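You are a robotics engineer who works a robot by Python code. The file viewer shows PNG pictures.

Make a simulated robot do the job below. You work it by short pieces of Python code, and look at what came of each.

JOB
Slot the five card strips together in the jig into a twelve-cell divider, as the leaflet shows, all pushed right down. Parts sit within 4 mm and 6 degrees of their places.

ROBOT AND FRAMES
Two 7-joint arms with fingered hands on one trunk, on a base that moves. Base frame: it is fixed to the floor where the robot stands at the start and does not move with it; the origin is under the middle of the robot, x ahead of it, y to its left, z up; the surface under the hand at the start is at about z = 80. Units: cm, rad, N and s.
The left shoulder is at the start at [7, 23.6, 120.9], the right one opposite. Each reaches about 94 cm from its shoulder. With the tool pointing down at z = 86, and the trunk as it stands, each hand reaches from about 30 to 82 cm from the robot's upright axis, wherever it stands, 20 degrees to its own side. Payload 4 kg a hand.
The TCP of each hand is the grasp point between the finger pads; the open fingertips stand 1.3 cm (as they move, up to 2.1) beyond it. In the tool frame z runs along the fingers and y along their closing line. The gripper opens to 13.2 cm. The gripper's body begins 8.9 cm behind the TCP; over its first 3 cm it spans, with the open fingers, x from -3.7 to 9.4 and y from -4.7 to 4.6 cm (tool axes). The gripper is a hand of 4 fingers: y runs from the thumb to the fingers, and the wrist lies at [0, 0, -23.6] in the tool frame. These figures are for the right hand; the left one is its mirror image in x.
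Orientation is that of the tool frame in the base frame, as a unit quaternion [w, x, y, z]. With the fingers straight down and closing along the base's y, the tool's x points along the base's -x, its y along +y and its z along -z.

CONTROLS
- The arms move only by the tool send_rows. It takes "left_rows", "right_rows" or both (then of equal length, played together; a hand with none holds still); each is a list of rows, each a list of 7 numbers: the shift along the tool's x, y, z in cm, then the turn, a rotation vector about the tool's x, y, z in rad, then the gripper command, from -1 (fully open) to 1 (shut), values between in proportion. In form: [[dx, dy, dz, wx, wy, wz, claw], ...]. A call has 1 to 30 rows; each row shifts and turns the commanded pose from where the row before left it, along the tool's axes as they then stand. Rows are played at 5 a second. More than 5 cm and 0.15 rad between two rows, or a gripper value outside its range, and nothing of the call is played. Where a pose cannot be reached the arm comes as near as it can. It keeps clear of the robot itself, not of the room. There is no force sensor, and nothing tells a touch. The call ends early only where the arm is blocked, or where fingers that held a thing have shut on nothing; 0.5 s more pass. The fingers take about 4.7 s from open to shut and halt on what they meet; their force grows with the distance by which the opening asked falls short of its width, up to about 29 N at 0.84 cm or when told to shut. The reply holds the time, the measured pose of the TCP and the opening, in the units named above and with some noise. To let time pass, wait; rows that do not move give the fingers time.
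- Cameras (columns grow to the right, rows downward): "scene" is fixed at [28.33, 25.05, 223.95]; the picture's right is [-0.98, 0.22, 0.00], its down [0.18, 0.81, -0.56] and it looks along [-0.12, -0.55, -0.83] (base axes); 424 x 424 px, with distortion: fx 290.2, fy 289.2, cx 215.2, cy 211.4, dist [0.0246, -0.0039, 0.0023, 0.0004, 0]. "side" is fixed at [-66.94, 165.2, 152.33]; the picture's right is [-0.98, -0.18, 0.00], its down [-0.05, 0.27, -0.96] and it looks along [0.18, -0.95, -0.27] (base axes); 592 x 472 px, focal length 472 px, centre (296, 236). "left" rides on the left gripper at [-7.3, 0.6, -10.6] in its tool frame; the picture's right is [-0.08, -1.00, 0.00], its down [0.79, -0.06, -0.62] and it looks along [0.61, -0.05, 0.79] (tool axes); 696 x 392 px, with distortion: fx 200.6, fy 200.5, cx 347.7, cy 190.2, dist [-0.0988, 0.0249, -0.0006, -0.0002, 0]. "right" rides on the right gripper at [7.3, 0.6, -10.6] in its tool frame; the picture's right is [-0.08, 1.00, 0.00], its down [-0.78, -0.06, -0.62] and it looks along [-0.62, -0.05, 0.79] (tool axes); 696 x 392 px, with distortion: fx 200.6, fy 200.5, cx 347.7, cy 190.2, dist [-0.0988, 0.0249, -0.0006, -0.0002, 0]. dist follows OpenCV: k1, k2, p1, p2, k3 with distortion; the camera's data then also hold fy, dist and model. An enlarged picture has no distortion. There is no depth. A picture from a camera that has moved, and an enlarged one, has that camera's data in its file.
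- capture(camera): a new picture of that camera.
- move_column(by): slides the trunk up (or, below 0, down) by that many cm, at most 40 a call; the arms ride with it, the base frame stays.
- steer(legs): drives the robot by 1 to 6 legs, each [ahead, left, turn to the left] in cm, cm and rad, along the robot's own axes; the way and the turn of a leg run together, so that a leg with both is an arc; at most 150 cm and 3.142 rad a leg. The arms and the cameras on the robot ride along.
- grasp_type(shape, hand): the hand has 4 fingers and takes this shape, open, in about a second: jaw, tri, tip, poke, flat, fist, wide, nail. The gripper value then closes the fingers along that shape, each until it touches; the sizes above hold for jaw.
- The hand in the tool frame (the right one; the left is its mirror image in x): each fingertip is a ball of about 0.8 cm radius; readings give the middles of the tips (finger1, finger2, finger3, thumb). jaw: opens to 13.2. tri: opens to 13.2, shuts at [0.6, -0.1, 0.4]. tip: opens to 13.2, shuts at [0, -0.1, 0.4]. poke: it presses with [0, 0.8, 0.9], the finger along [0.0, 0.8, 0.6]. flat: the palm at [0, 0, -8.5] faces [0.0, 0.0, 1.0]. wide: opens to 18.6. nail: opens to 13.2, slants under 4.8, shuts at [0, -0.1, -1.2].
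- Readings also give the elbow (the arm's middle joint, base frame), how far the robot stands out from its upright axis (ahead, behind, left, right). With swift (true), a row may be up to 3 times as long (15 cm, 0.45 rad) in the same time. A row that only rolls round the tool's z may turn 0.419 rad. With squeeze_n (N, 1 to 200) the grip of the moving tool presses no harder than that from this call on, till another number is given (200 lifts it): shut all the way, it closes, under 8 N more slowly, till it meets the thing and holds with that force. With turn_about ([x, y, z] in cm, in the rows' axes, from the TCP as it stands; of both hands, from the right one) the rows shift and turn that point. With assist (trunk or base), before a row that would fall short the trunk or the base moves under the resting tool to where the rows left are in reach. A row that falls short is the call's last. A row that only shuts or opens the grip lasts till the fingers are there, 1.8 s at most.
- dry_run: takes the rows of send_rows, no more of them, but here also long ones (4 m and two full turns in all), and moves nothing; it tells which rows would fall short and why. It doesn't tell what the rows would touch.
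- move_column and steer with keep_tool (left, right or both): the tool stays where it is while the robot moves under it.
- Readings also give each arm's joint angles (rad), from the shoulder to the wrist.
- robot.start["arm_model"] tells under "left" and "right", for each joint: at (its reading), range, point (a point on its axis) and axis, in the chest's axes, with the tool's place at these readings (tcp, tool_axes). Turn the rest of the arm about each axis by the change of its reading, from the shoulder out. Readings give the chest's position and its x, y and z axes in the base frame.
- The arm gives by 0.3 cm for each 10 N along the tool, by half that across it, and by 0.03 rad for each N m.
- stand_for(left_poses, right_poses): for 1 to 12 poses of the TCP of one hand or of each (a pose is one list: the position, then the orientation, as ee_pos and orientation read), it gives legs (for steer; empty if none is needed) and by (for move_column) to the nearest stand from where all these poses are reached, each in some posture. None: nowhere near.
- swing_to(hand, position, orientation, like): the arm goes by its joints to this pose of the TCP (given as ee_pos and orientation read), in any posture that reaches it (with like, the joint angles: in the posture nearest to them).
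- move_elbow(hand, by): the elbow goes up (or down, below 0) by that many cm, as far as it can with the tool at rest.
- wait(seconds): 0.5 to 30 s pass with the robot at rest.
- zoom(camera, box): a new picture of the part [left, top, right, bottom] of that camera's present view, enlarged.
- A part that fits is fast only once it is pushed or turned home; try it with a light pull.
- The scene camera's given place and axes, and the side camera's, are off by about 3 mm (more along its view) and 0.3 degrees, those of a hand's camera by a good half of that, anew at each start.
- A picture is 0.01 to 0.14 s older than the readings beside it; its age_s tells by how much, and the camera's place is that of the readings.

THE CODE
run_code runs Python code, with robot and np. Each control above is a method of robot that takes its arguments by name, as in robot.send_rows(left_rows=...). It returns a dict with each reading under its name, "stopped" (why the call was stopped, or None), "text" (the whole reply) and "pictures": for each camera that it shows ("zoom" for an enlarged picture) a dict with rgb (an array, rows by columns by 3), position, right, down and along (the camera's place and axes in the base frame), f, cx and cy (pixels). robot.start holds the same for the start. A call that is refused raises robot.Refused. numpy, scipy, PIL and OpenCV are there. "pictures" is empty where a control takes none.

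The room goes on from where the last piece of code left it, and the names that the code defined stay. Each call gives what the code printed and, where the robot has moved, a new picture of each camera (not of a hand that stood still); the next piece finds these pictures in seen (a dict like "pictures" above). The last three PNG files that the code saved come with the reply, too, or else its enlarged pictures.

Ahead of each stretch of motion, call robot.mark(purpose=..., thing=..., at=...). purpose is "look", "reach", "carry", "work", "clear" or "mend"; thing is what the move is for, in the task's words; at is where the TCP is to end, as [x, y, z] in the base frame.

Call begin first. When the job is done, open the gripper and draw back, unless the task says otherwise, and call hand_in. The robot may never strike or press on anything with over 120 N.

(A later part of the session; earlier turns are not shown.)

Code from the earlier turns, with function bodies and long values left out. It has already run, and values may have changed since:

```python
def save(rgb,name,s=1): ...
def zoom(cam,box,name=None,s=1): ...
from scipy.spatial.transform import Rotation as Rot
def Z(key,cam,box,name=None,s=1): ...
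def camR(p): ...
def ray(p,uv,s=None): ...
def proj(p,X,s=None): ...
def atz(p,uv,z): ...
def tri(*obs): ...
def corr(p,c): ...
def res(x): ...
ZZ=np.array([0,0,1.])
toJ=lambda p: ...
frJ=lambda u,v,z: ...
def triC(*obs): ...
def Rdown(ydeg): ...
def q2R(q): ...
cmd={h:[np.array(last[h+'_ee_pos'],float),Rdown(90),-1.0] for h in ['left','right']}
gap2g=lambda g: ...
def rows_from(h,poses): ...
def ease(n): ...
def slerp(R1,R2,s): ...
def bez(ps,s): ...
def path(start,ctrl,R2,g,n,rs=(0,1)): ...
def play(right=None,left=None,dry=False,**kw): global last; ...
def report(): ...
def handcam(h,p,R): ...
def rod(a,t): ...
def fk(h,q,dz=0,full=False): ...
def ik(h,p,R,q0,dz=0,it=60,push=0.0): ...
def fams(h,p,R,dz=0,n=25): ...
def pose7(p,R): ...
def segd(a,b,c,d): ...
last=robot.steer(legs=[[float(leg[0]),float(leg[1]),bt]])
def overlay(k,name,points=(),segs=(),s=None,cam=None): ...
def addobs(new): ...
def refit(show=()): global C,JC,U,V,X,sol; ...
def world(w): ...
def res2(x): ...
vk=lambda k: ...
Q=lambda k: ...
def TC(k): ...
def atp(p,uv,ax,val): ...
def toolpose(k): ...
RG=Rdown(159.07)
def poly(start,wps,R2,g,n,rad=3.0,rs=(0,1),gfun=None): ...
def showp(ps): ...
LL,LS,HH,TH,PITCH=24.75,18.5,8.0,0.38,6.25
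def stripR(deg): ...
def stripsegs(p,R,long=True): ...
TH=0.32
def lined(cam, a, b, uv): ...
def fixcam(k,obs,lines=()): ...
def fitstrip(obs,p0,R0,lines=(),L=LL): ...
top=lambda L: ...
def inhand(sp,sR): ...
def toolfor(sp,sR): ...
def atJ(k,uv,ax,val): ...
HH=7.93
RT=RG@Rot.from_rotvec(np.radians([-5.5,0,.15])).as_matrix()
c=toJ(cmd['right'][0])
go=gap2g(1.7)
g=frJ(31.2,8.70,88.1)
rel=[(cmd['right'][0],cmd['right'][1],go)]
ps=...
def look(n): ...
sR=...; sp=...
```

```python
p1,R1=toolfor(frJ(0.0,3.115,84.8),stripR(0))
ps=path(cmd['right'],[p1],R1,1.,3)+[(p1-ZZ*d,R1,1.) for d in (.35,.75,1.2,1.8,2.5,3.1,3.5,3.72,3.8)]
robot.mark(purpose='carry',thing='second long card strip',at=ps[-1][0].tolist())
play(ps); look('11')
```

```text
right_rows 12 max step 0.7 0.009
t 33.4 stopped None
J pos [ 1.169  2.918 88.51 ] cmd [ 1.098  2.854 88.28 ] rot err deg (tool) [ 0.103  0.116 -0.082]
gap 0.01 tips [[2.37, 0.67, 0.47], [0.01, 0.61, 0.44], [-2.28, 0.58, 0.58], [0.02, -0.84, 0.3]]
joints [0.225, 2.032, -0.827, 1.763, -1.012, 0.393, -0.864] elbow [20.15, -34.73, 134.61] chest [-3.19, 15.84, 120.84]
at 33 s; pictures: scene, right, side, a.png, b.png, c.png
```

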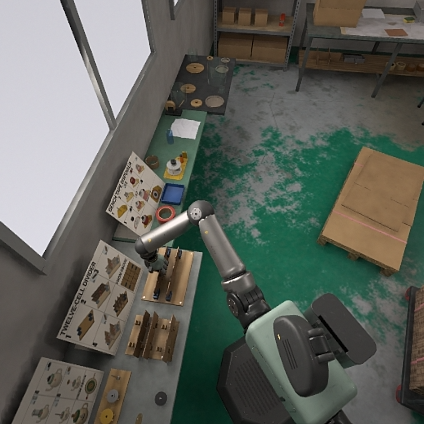

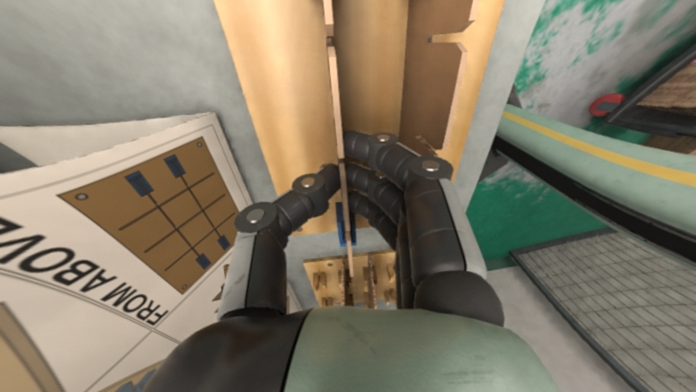

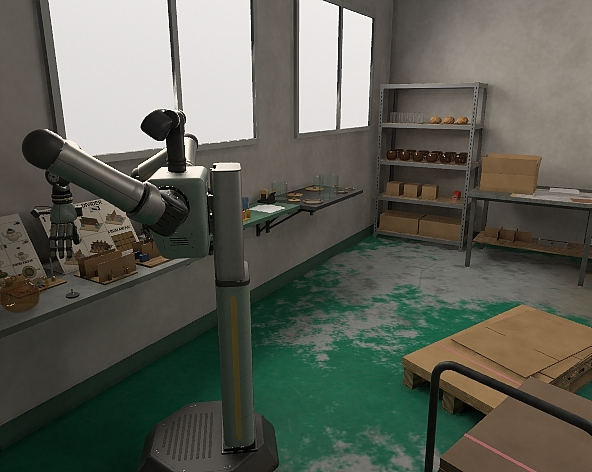

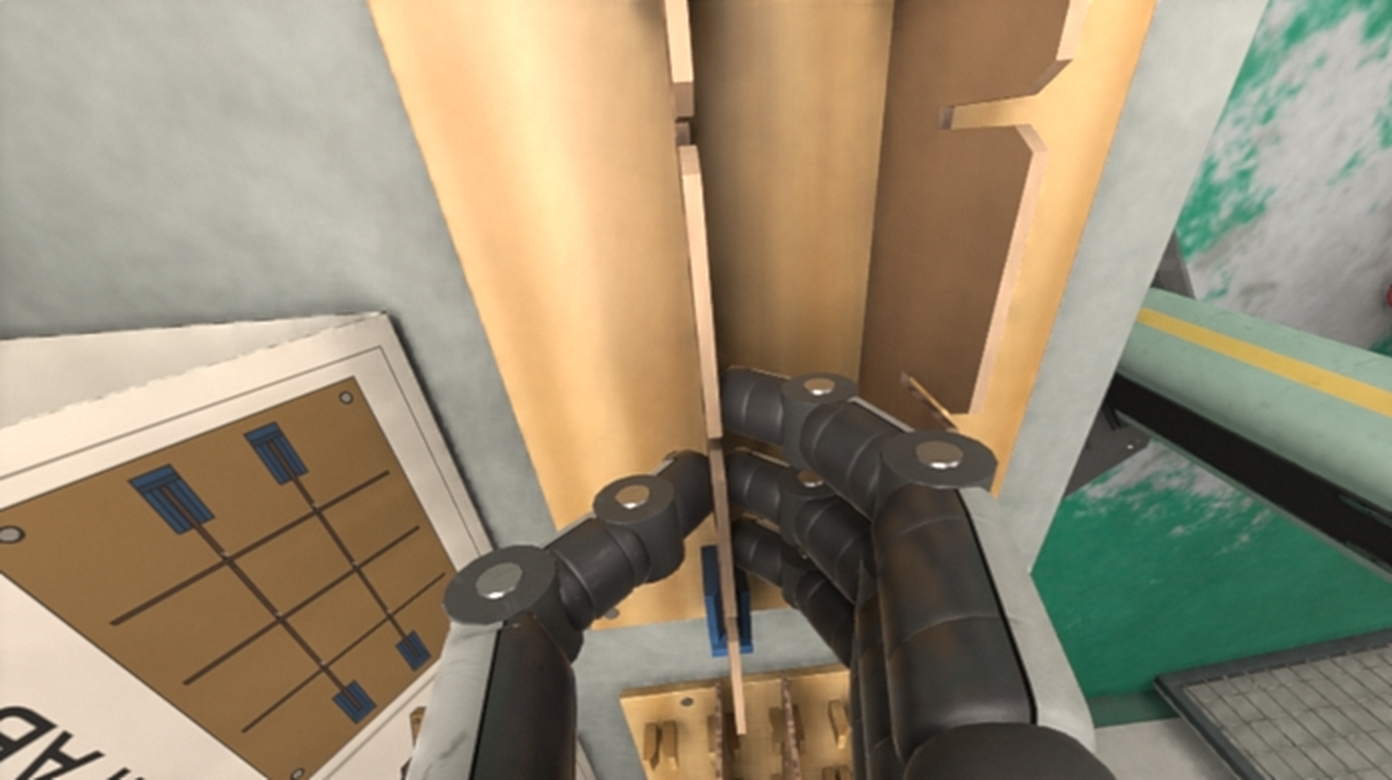

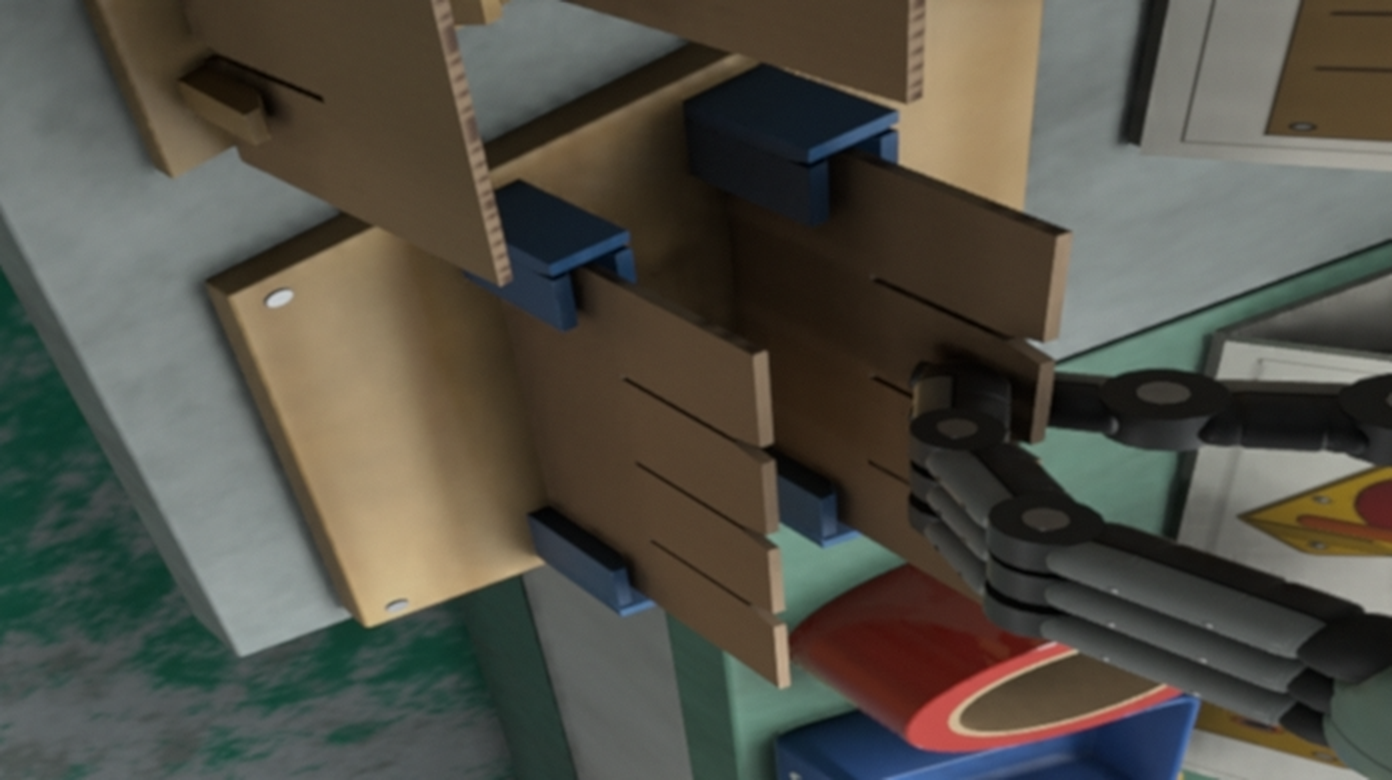

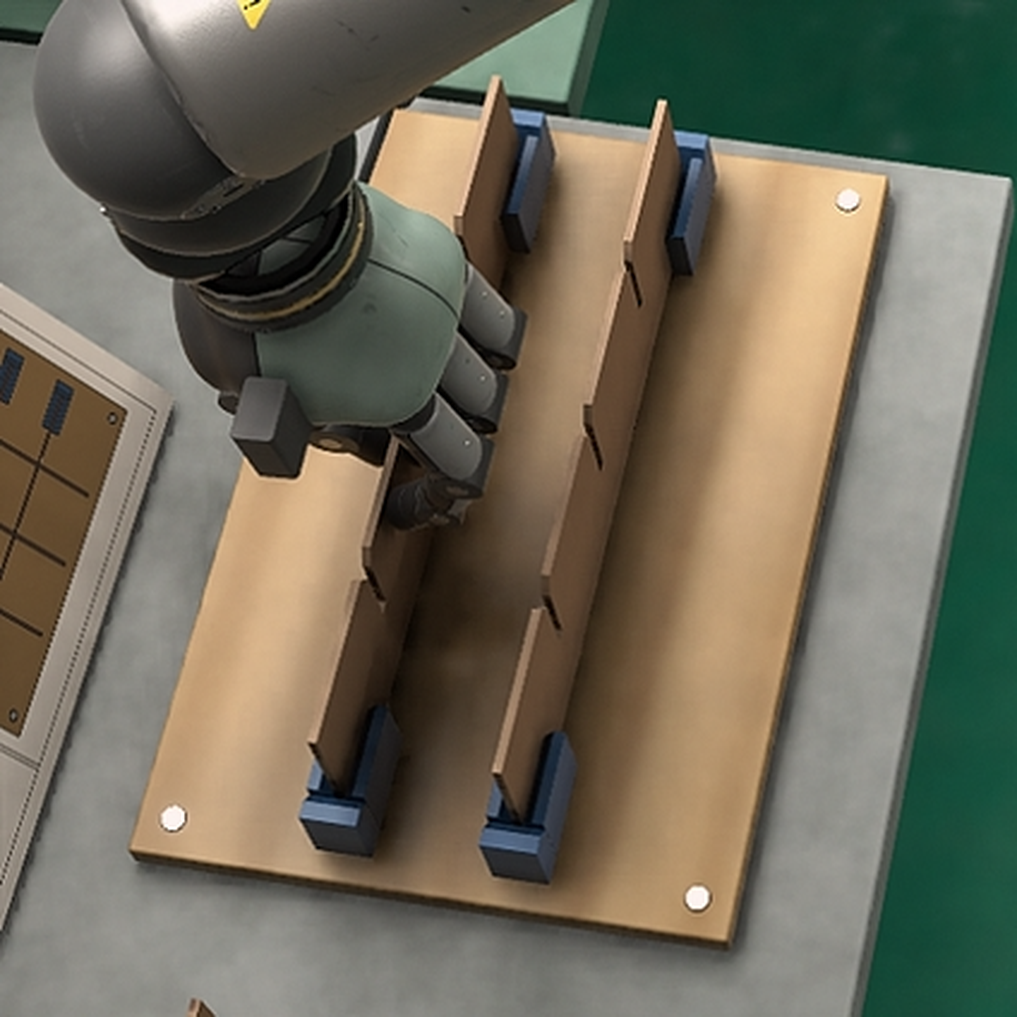

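```python
LFIX=[('J2',(278.5,298)),('J4',(397.5,605.5)),('S1b',(505,282)),('S2b',(914,101)),('C4',(368,627))]
fixcam('l11',LFIX); t_=triC(('l11',(1064,232)),('c11',(312,744))); print(t_,atJ('c11',(497,76),0,-12.36))
assert t_[0][2]<89.3
c=toJ(cmd['right'][0])
up=frJ(c[0]+1.5,c[1]-.3,93.6)
robot.mark(purpose='clear',thing='second long card strip',at=up.tolist())
play([(cmd['right'][0],cmd['right'][1],gap2g(1.7))]+path(cmd['right'],[frJ(c[0],c[1],92.5),up],RT,gap2g(2.5),5))
last=robot.grasp_type(shape='tip',hand='right'); cmd['right'][2]=-1.; report()
look('12')
```

```text
l11 cam [ 0.066  0.03  -0.046] [0.009 0.018 0.045] res [ 0.3 -0.1 -0.7 -0.2  1.   0.6 -0.3 -0.2  0.1  0. ]
(array([12.353,  3.114, 89.136]), [0.02, 0.02]) [-12.36    2.945  89.384]
right_rows 6 max step 1.69 0.006
t 36.2 stopped None
J pos [ 2.536  2.63  93.63 ] cmd [ 2.598  2.554 93.6  ] rot err deg (tool) [ 0.41   0.121 -0.109]
gap 2.4 tips [[2.29, 2.03, 0.46], [-0.05, 1.93, 0.53], [-2.36, 1.98, 0.56], [0.02, -2.19, 0.39]]
joints [0.265, 2.121, -0.763, 1.82, -1.077, 0.466, -0.826] elbow [18.57, -33.73, 137.08] chest [-3.14, 15.79, 120.82]
t 37.1 stopped None
J pos [ 2.549  2.636 93.64 ] cmd [ 2.598  2.554 93.6  ] rot err deg (tool) [ 0.251  0.15  -0.108]
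gap 13.1 tips [[2.29, 9.56, -0.73], [-0.09, 7.37, 0.68], [-2.29, 9.66, -0.68], [-0.02, -7.17, 0.52]]
joints [0.264, 2.121, -0.761, 1.819, -1.079, 0.466, -0.826] elbow [18.57, -33.73, 137.08] chest [-3.11, 15.79, 120.78]
at 37 s; pictures: scene, right, side, a.png, b.png, c.png
```

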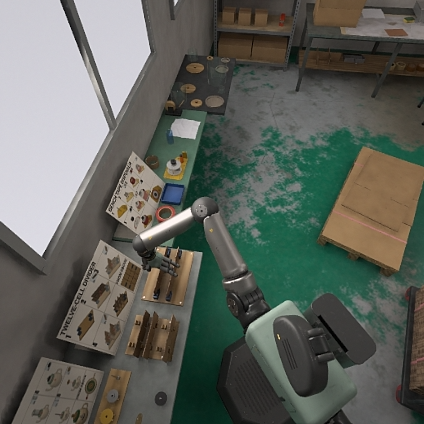

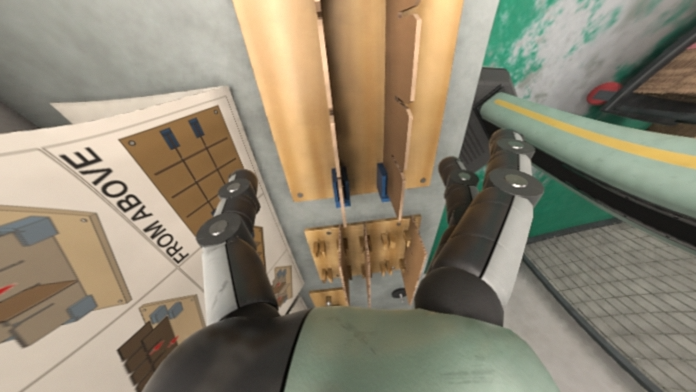

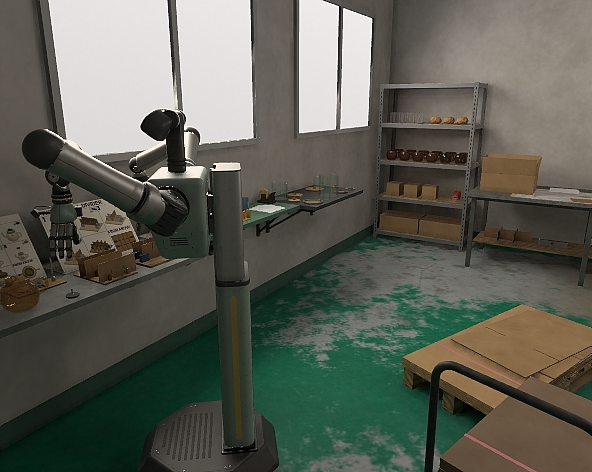

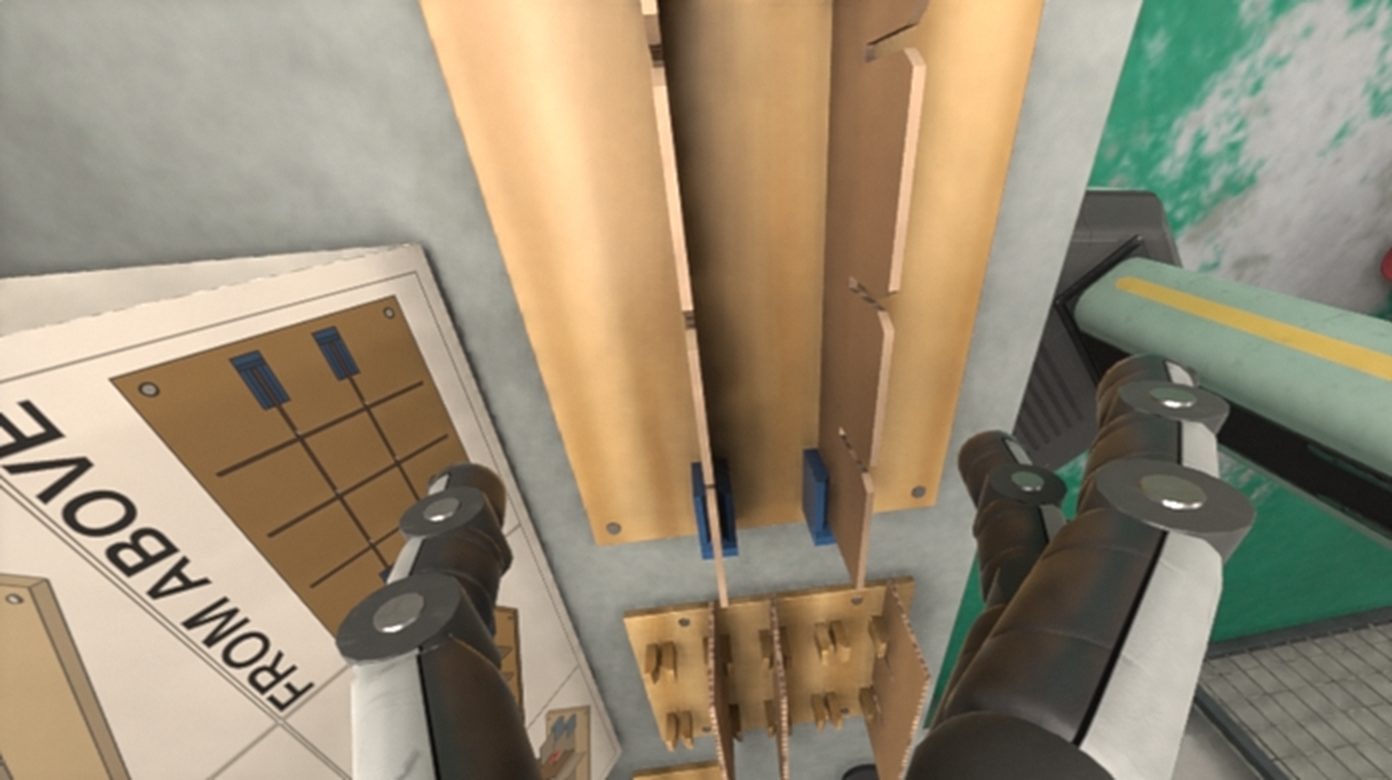

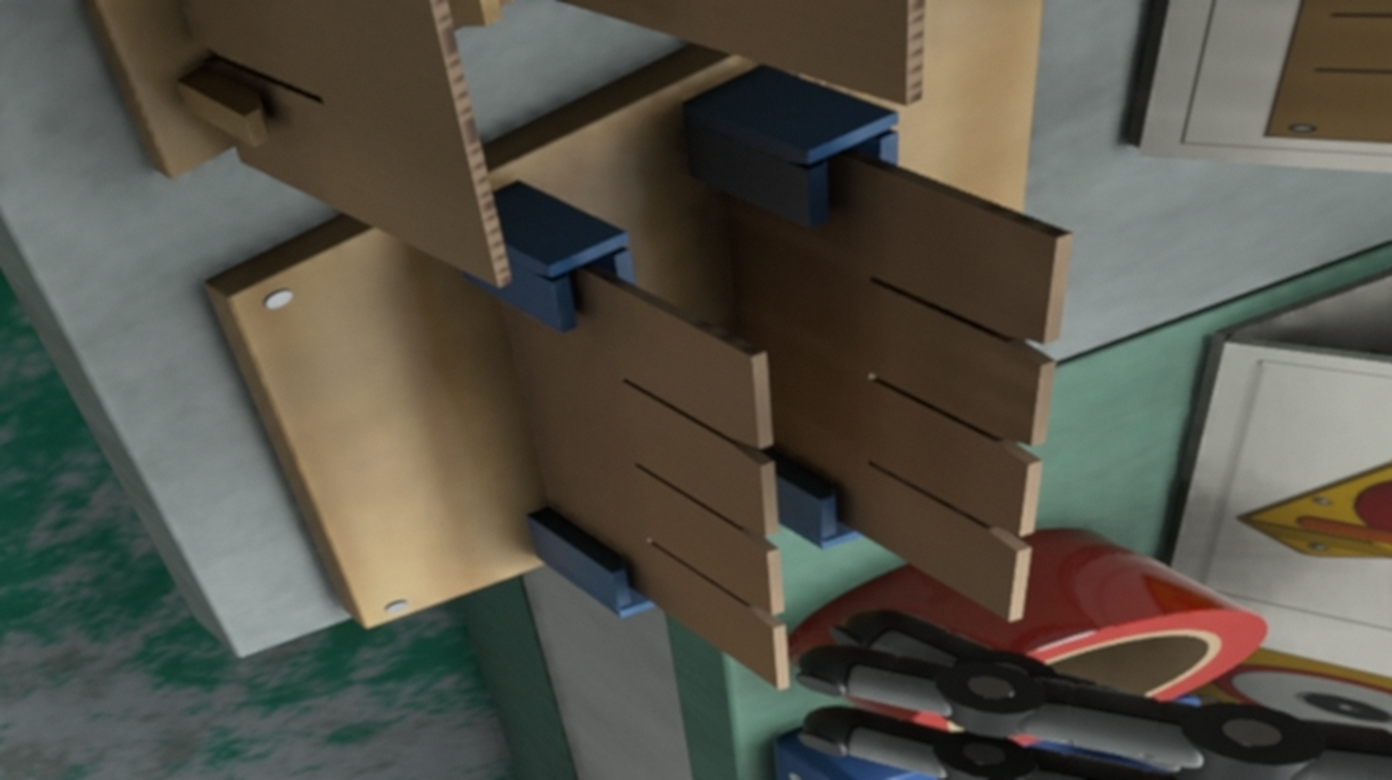

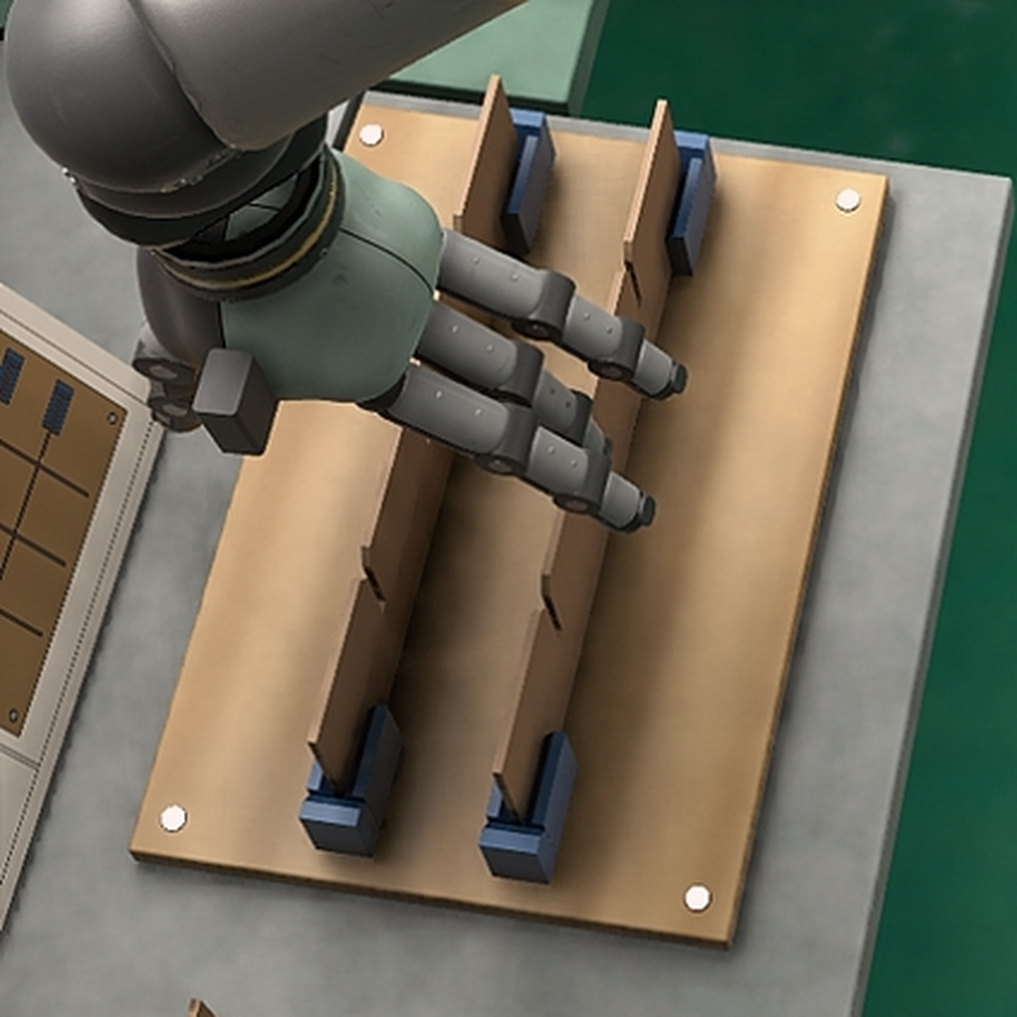

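```python
fixcam('l12',[(n,(u,v+.7)) for n,(u,v) in LFIX])
print(triC(('l12',(1064,233)),('c12',(312,744))),triC(('l12',(1015,621)),('c12',(497,76))))
g=frJ(30.1,-8.07,88.15); go=gap2g(2.0)
ps=poly(cmd['right'],[frJ(30.1,-8.07,94),g],RT,go,21,rad=[2.2])
play(ps,dry=True)
robot.mark(purpose='reach',thing='first short card strip',at=g.tolist())
play(ps)
Z('r13','right',[200,0,470,290],'a.png',2); Z('l13','left',[570,40,696,260],'b.png',2);
```

```text
l12 cam [ 0.064  0.05  -0.04 ] [0.023 0.014 0.059] res [ 0.1 -0.2 -0.7 -0.3  0.8  0.7 -0.2  0.   0.1 -0.1]
(array([12.352,  3.113, 89.134]), [0.02, 0.02]) (array([-12.41 ,   2.962,  89.287]), [0.01, 0.01])
right_rows 21 max step 2.84 0.0
every row is in reach
right fingertips at the last pose, as now bent (base frame): [[33.0, -4.3, 89.7], [35.8, -3.0, 88.2], [34.6, 0.0, 89.6], [49.4, -8.1, 87.0]]
right_rows 21 max step 2.84 0.0
t 41.8 stopped None
J pos [30.144 -8.185 88.24 ] cmd [30.1  -8.07 88.15] rot err deg (tool) [ 0.251  0.15  -0.108]
gap 2.06 tips [[2.39, 10.14, -1.16], [0.0, 1.75, 0.52], [-2.29, 10.23, -1.32], [-0.04, -1.92, 0.36]]
joints [-0.597, 2.152, 0.255, 2.269, -0.944, 0.201, 0.106] elbow [33.04, -26.87, 135.53] chest [-3.04, 15.96, 120.81]
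at 42 s; pictures: scene, right, side, a.png, b.png
```

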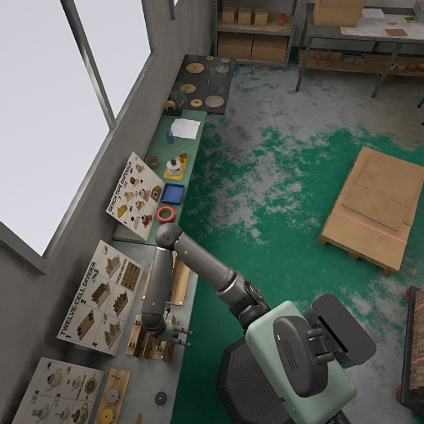

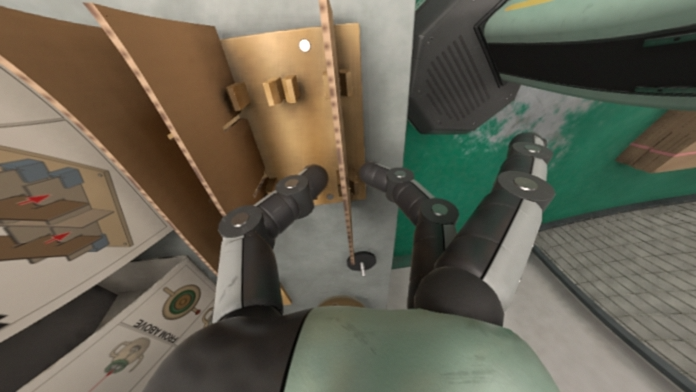

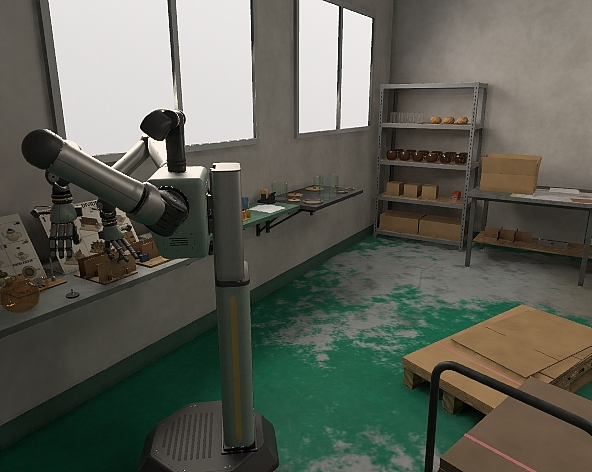

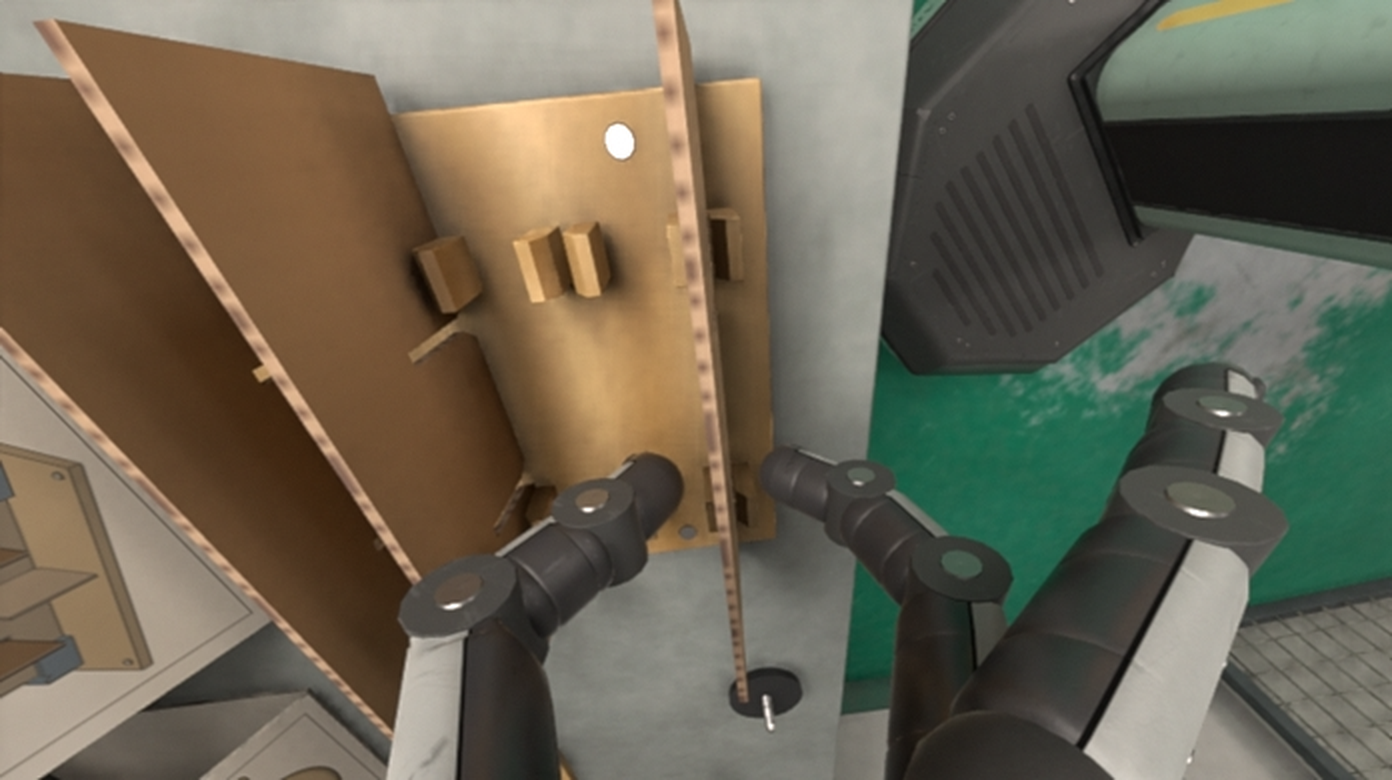

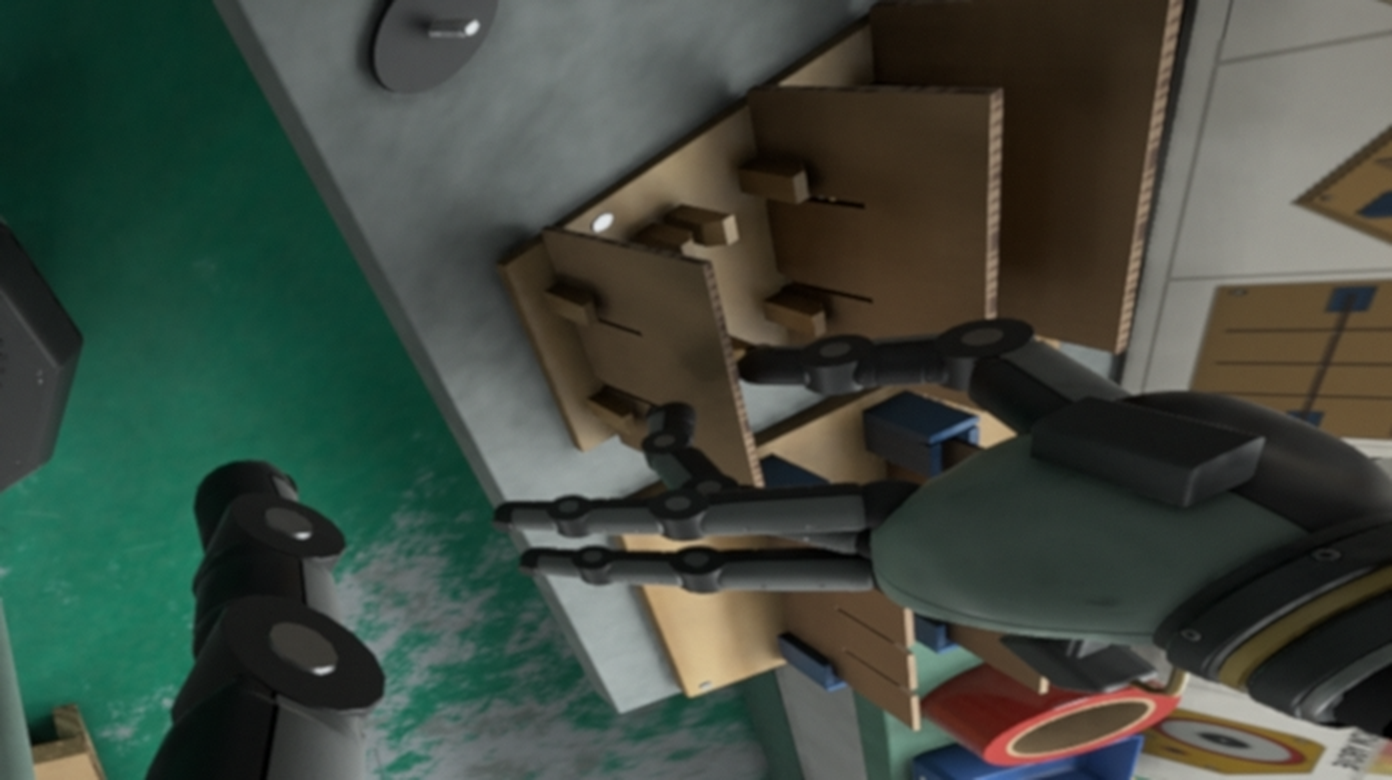

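```python
play([(cmd['right'][0],RT,1.0)],squeeze_n=15)
Z('r14a','right',[200,0,470,290],'c.png',2)
assert last['stopped'] is None
robot.mark(purpose='carry',thing='first short card strip',at=frJ(0.15,0,88.35).tolist())
play(path(cmd['right'],[cmd['right'][0]+4*ZZ],RT,1.,5))
Z('r14','right',[200,0,470,290],'a.png',2); Z('l14','left',[570,40,696,260],'b.png',2);
```

```text
right_rows 1 max step 0.0 0.0
t 43.3 stopped None
J pos [30.159 -8.202 88.21 ] cmd [30.1  -8.07 88.15] rot err deg (tool) [ 0.251  0.15  -0.108]
gap 0.0 tips [[2.36, 10.0, -0.83], [-0.07, 0.61, 0.58], [-2.29, 9.92, -1.04], [-0.04, -0.9, 0.29]]
joints [-0.597, 2.154, 0.255, 2.267, -0.944, 0.201, 0.106] elbow [33.04, -26.87, 135.53] chest [-3.03, 15.96, 120.8]
right_rows 5 max step 1.18 0.0
t 44.8 stopped None
J pos [30.05  -8.235 92.11 ] cmd [30.1  -8.07 92.15] rot err deg (tool) [ 0.251  0.15  -0.108]
gap 0.0 tips [[2.31, 8.33, 0.13], [0.1, 0.51, 0.53], [-2.34, 7.7, 0.42], [-0.04, -0.9, 0.29]]
joints [-0.461, 2.15, 0.25, 2.295, -1.016, 0.295, 0.113] elbow [30.81, -27.65, 136.89] chest [-3.04, 15.96, 120.81]
at 45 s; pictures: scene, right, side, c.png, a.png, b.png
```

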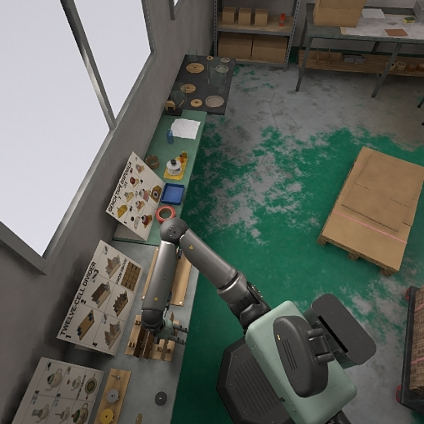

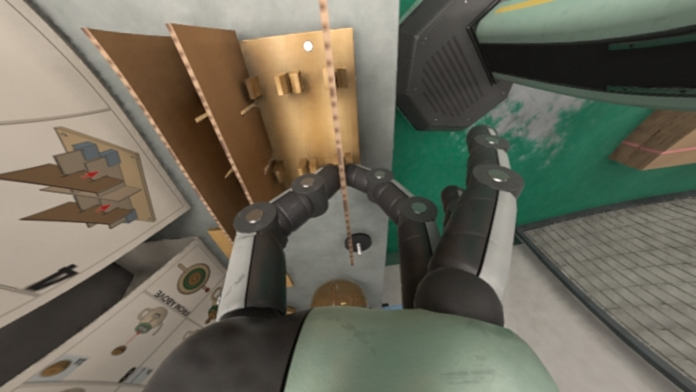

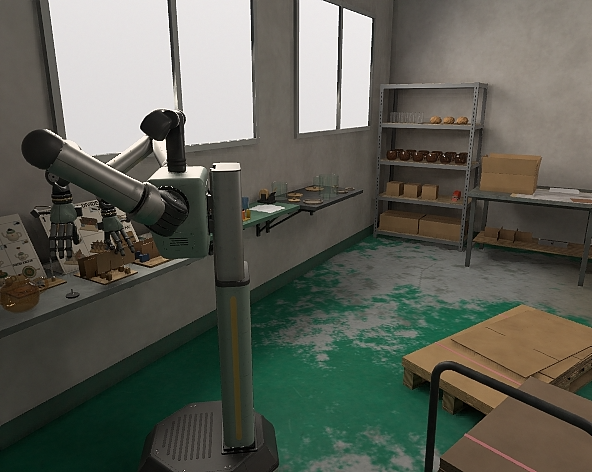

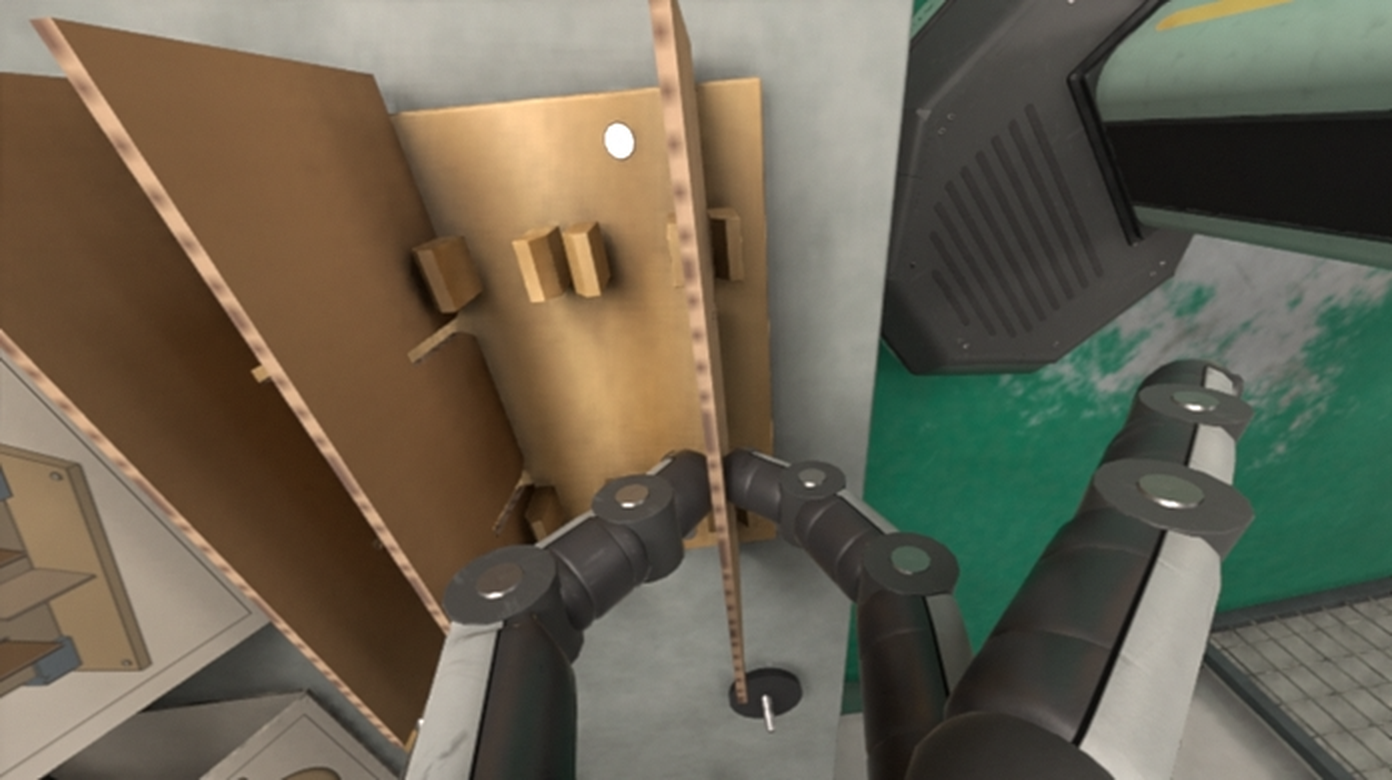

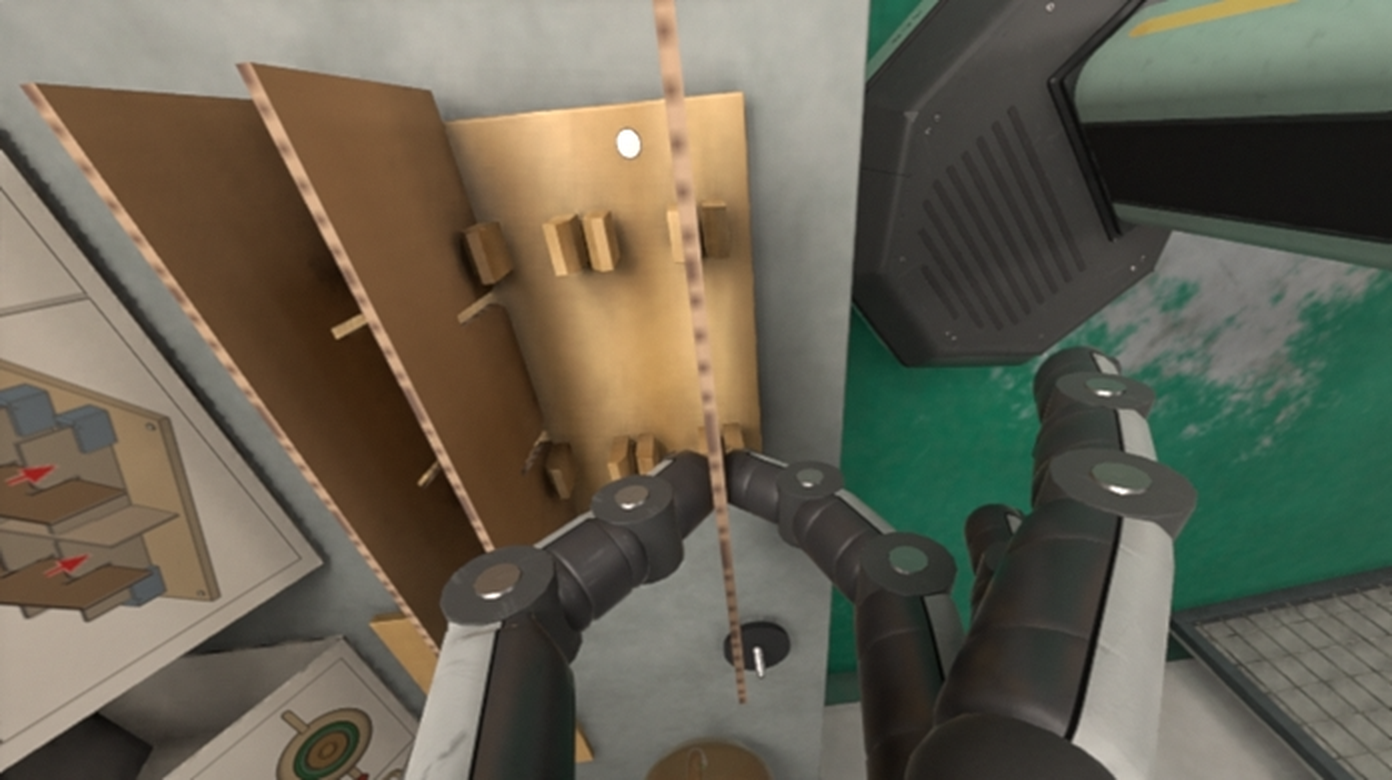

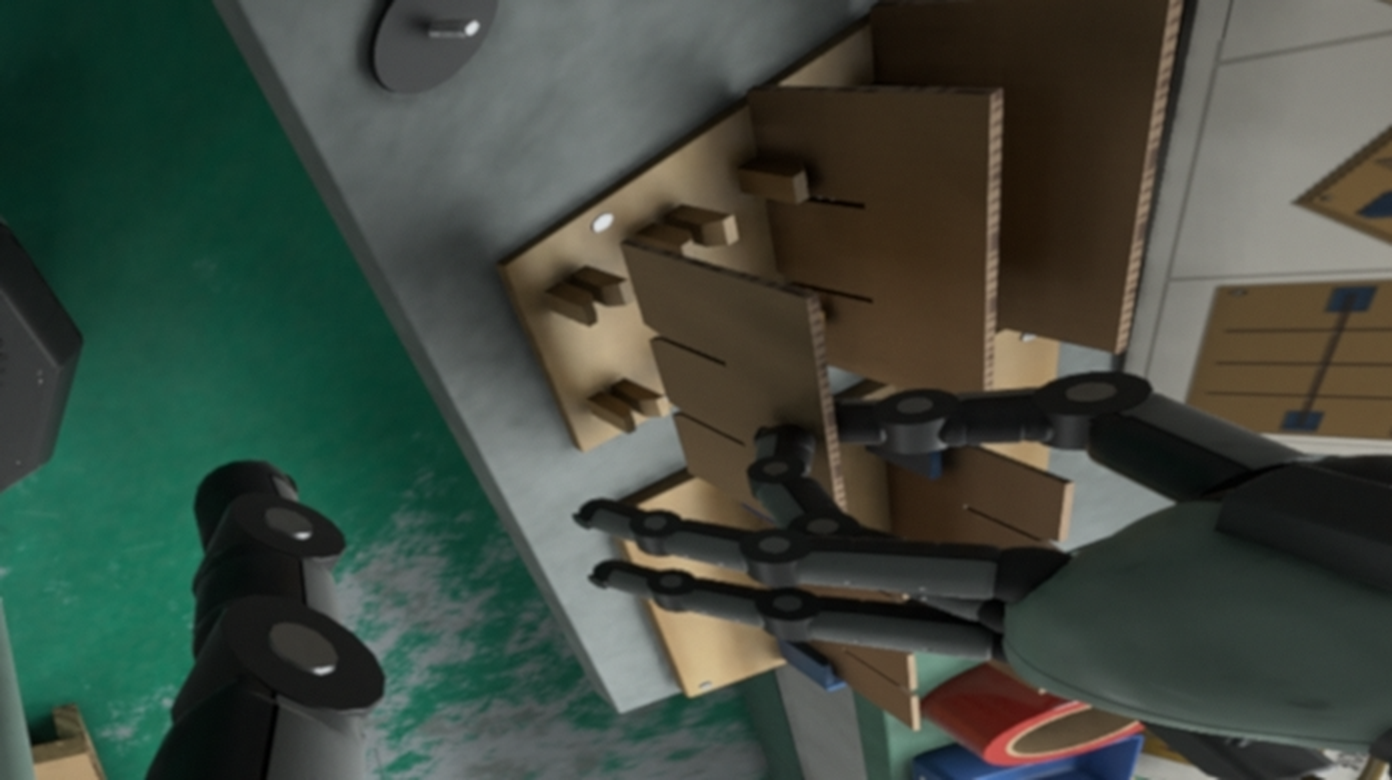

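```python
RS=rod(ZZ,np.radians(-90))@RT
ps=poly(cmd['right'],[frJ(30.1,-8.07,100),frJ(0.15,0,100),frJ(0.15,0,97.8)],RS,1.0,22,rad=[4,2],rs=(.25,.92))
play(ps,dry=True)
play(ps)
def look(n):
    Z('r'+n,'right',[200,0,470,290],'a.png',2); Z('l'+n,'left',[580,160,696,285],'b.png',2); Z('c'+n,'scene',[132,240,203,311],'c.png',2.4)
look('15')
```

```text
right_rows 22 max step 3.23 0.133
every row is in reach
right fingertips at the last pose, as now bent (base frame): [[40.4, -27.9, 98.5], [39.8, -35.9, 97.3], [44.5, -29.9, 98.2], [39.3, -37.2, 97.4]]
right_rows 22 max step 3.23 0.133
t 49.6 stopped None
J pos [ 0.143  0.045 97.86 ] cmd [ 0.15  0.   97.8 ] rot err deg (tool) [ 0.171  0.184 -0.318]
gap 0.0 tips [[2.25, 7.63, 0.32], [0.1, 0.51, 0.53], [-2.33, 7.75, 0.45], [-0.04, -0.9, 0.29]]
joints [0.649, 2.225, -0.988, 1.906, -1.127, 0.48, 0.637] elbow [10.47, -35.31, 137.37] chest [-3.07, 15.81, 120.82]
at 50 s; pictures: scene, right, side, a.png, b.png, c.png
```

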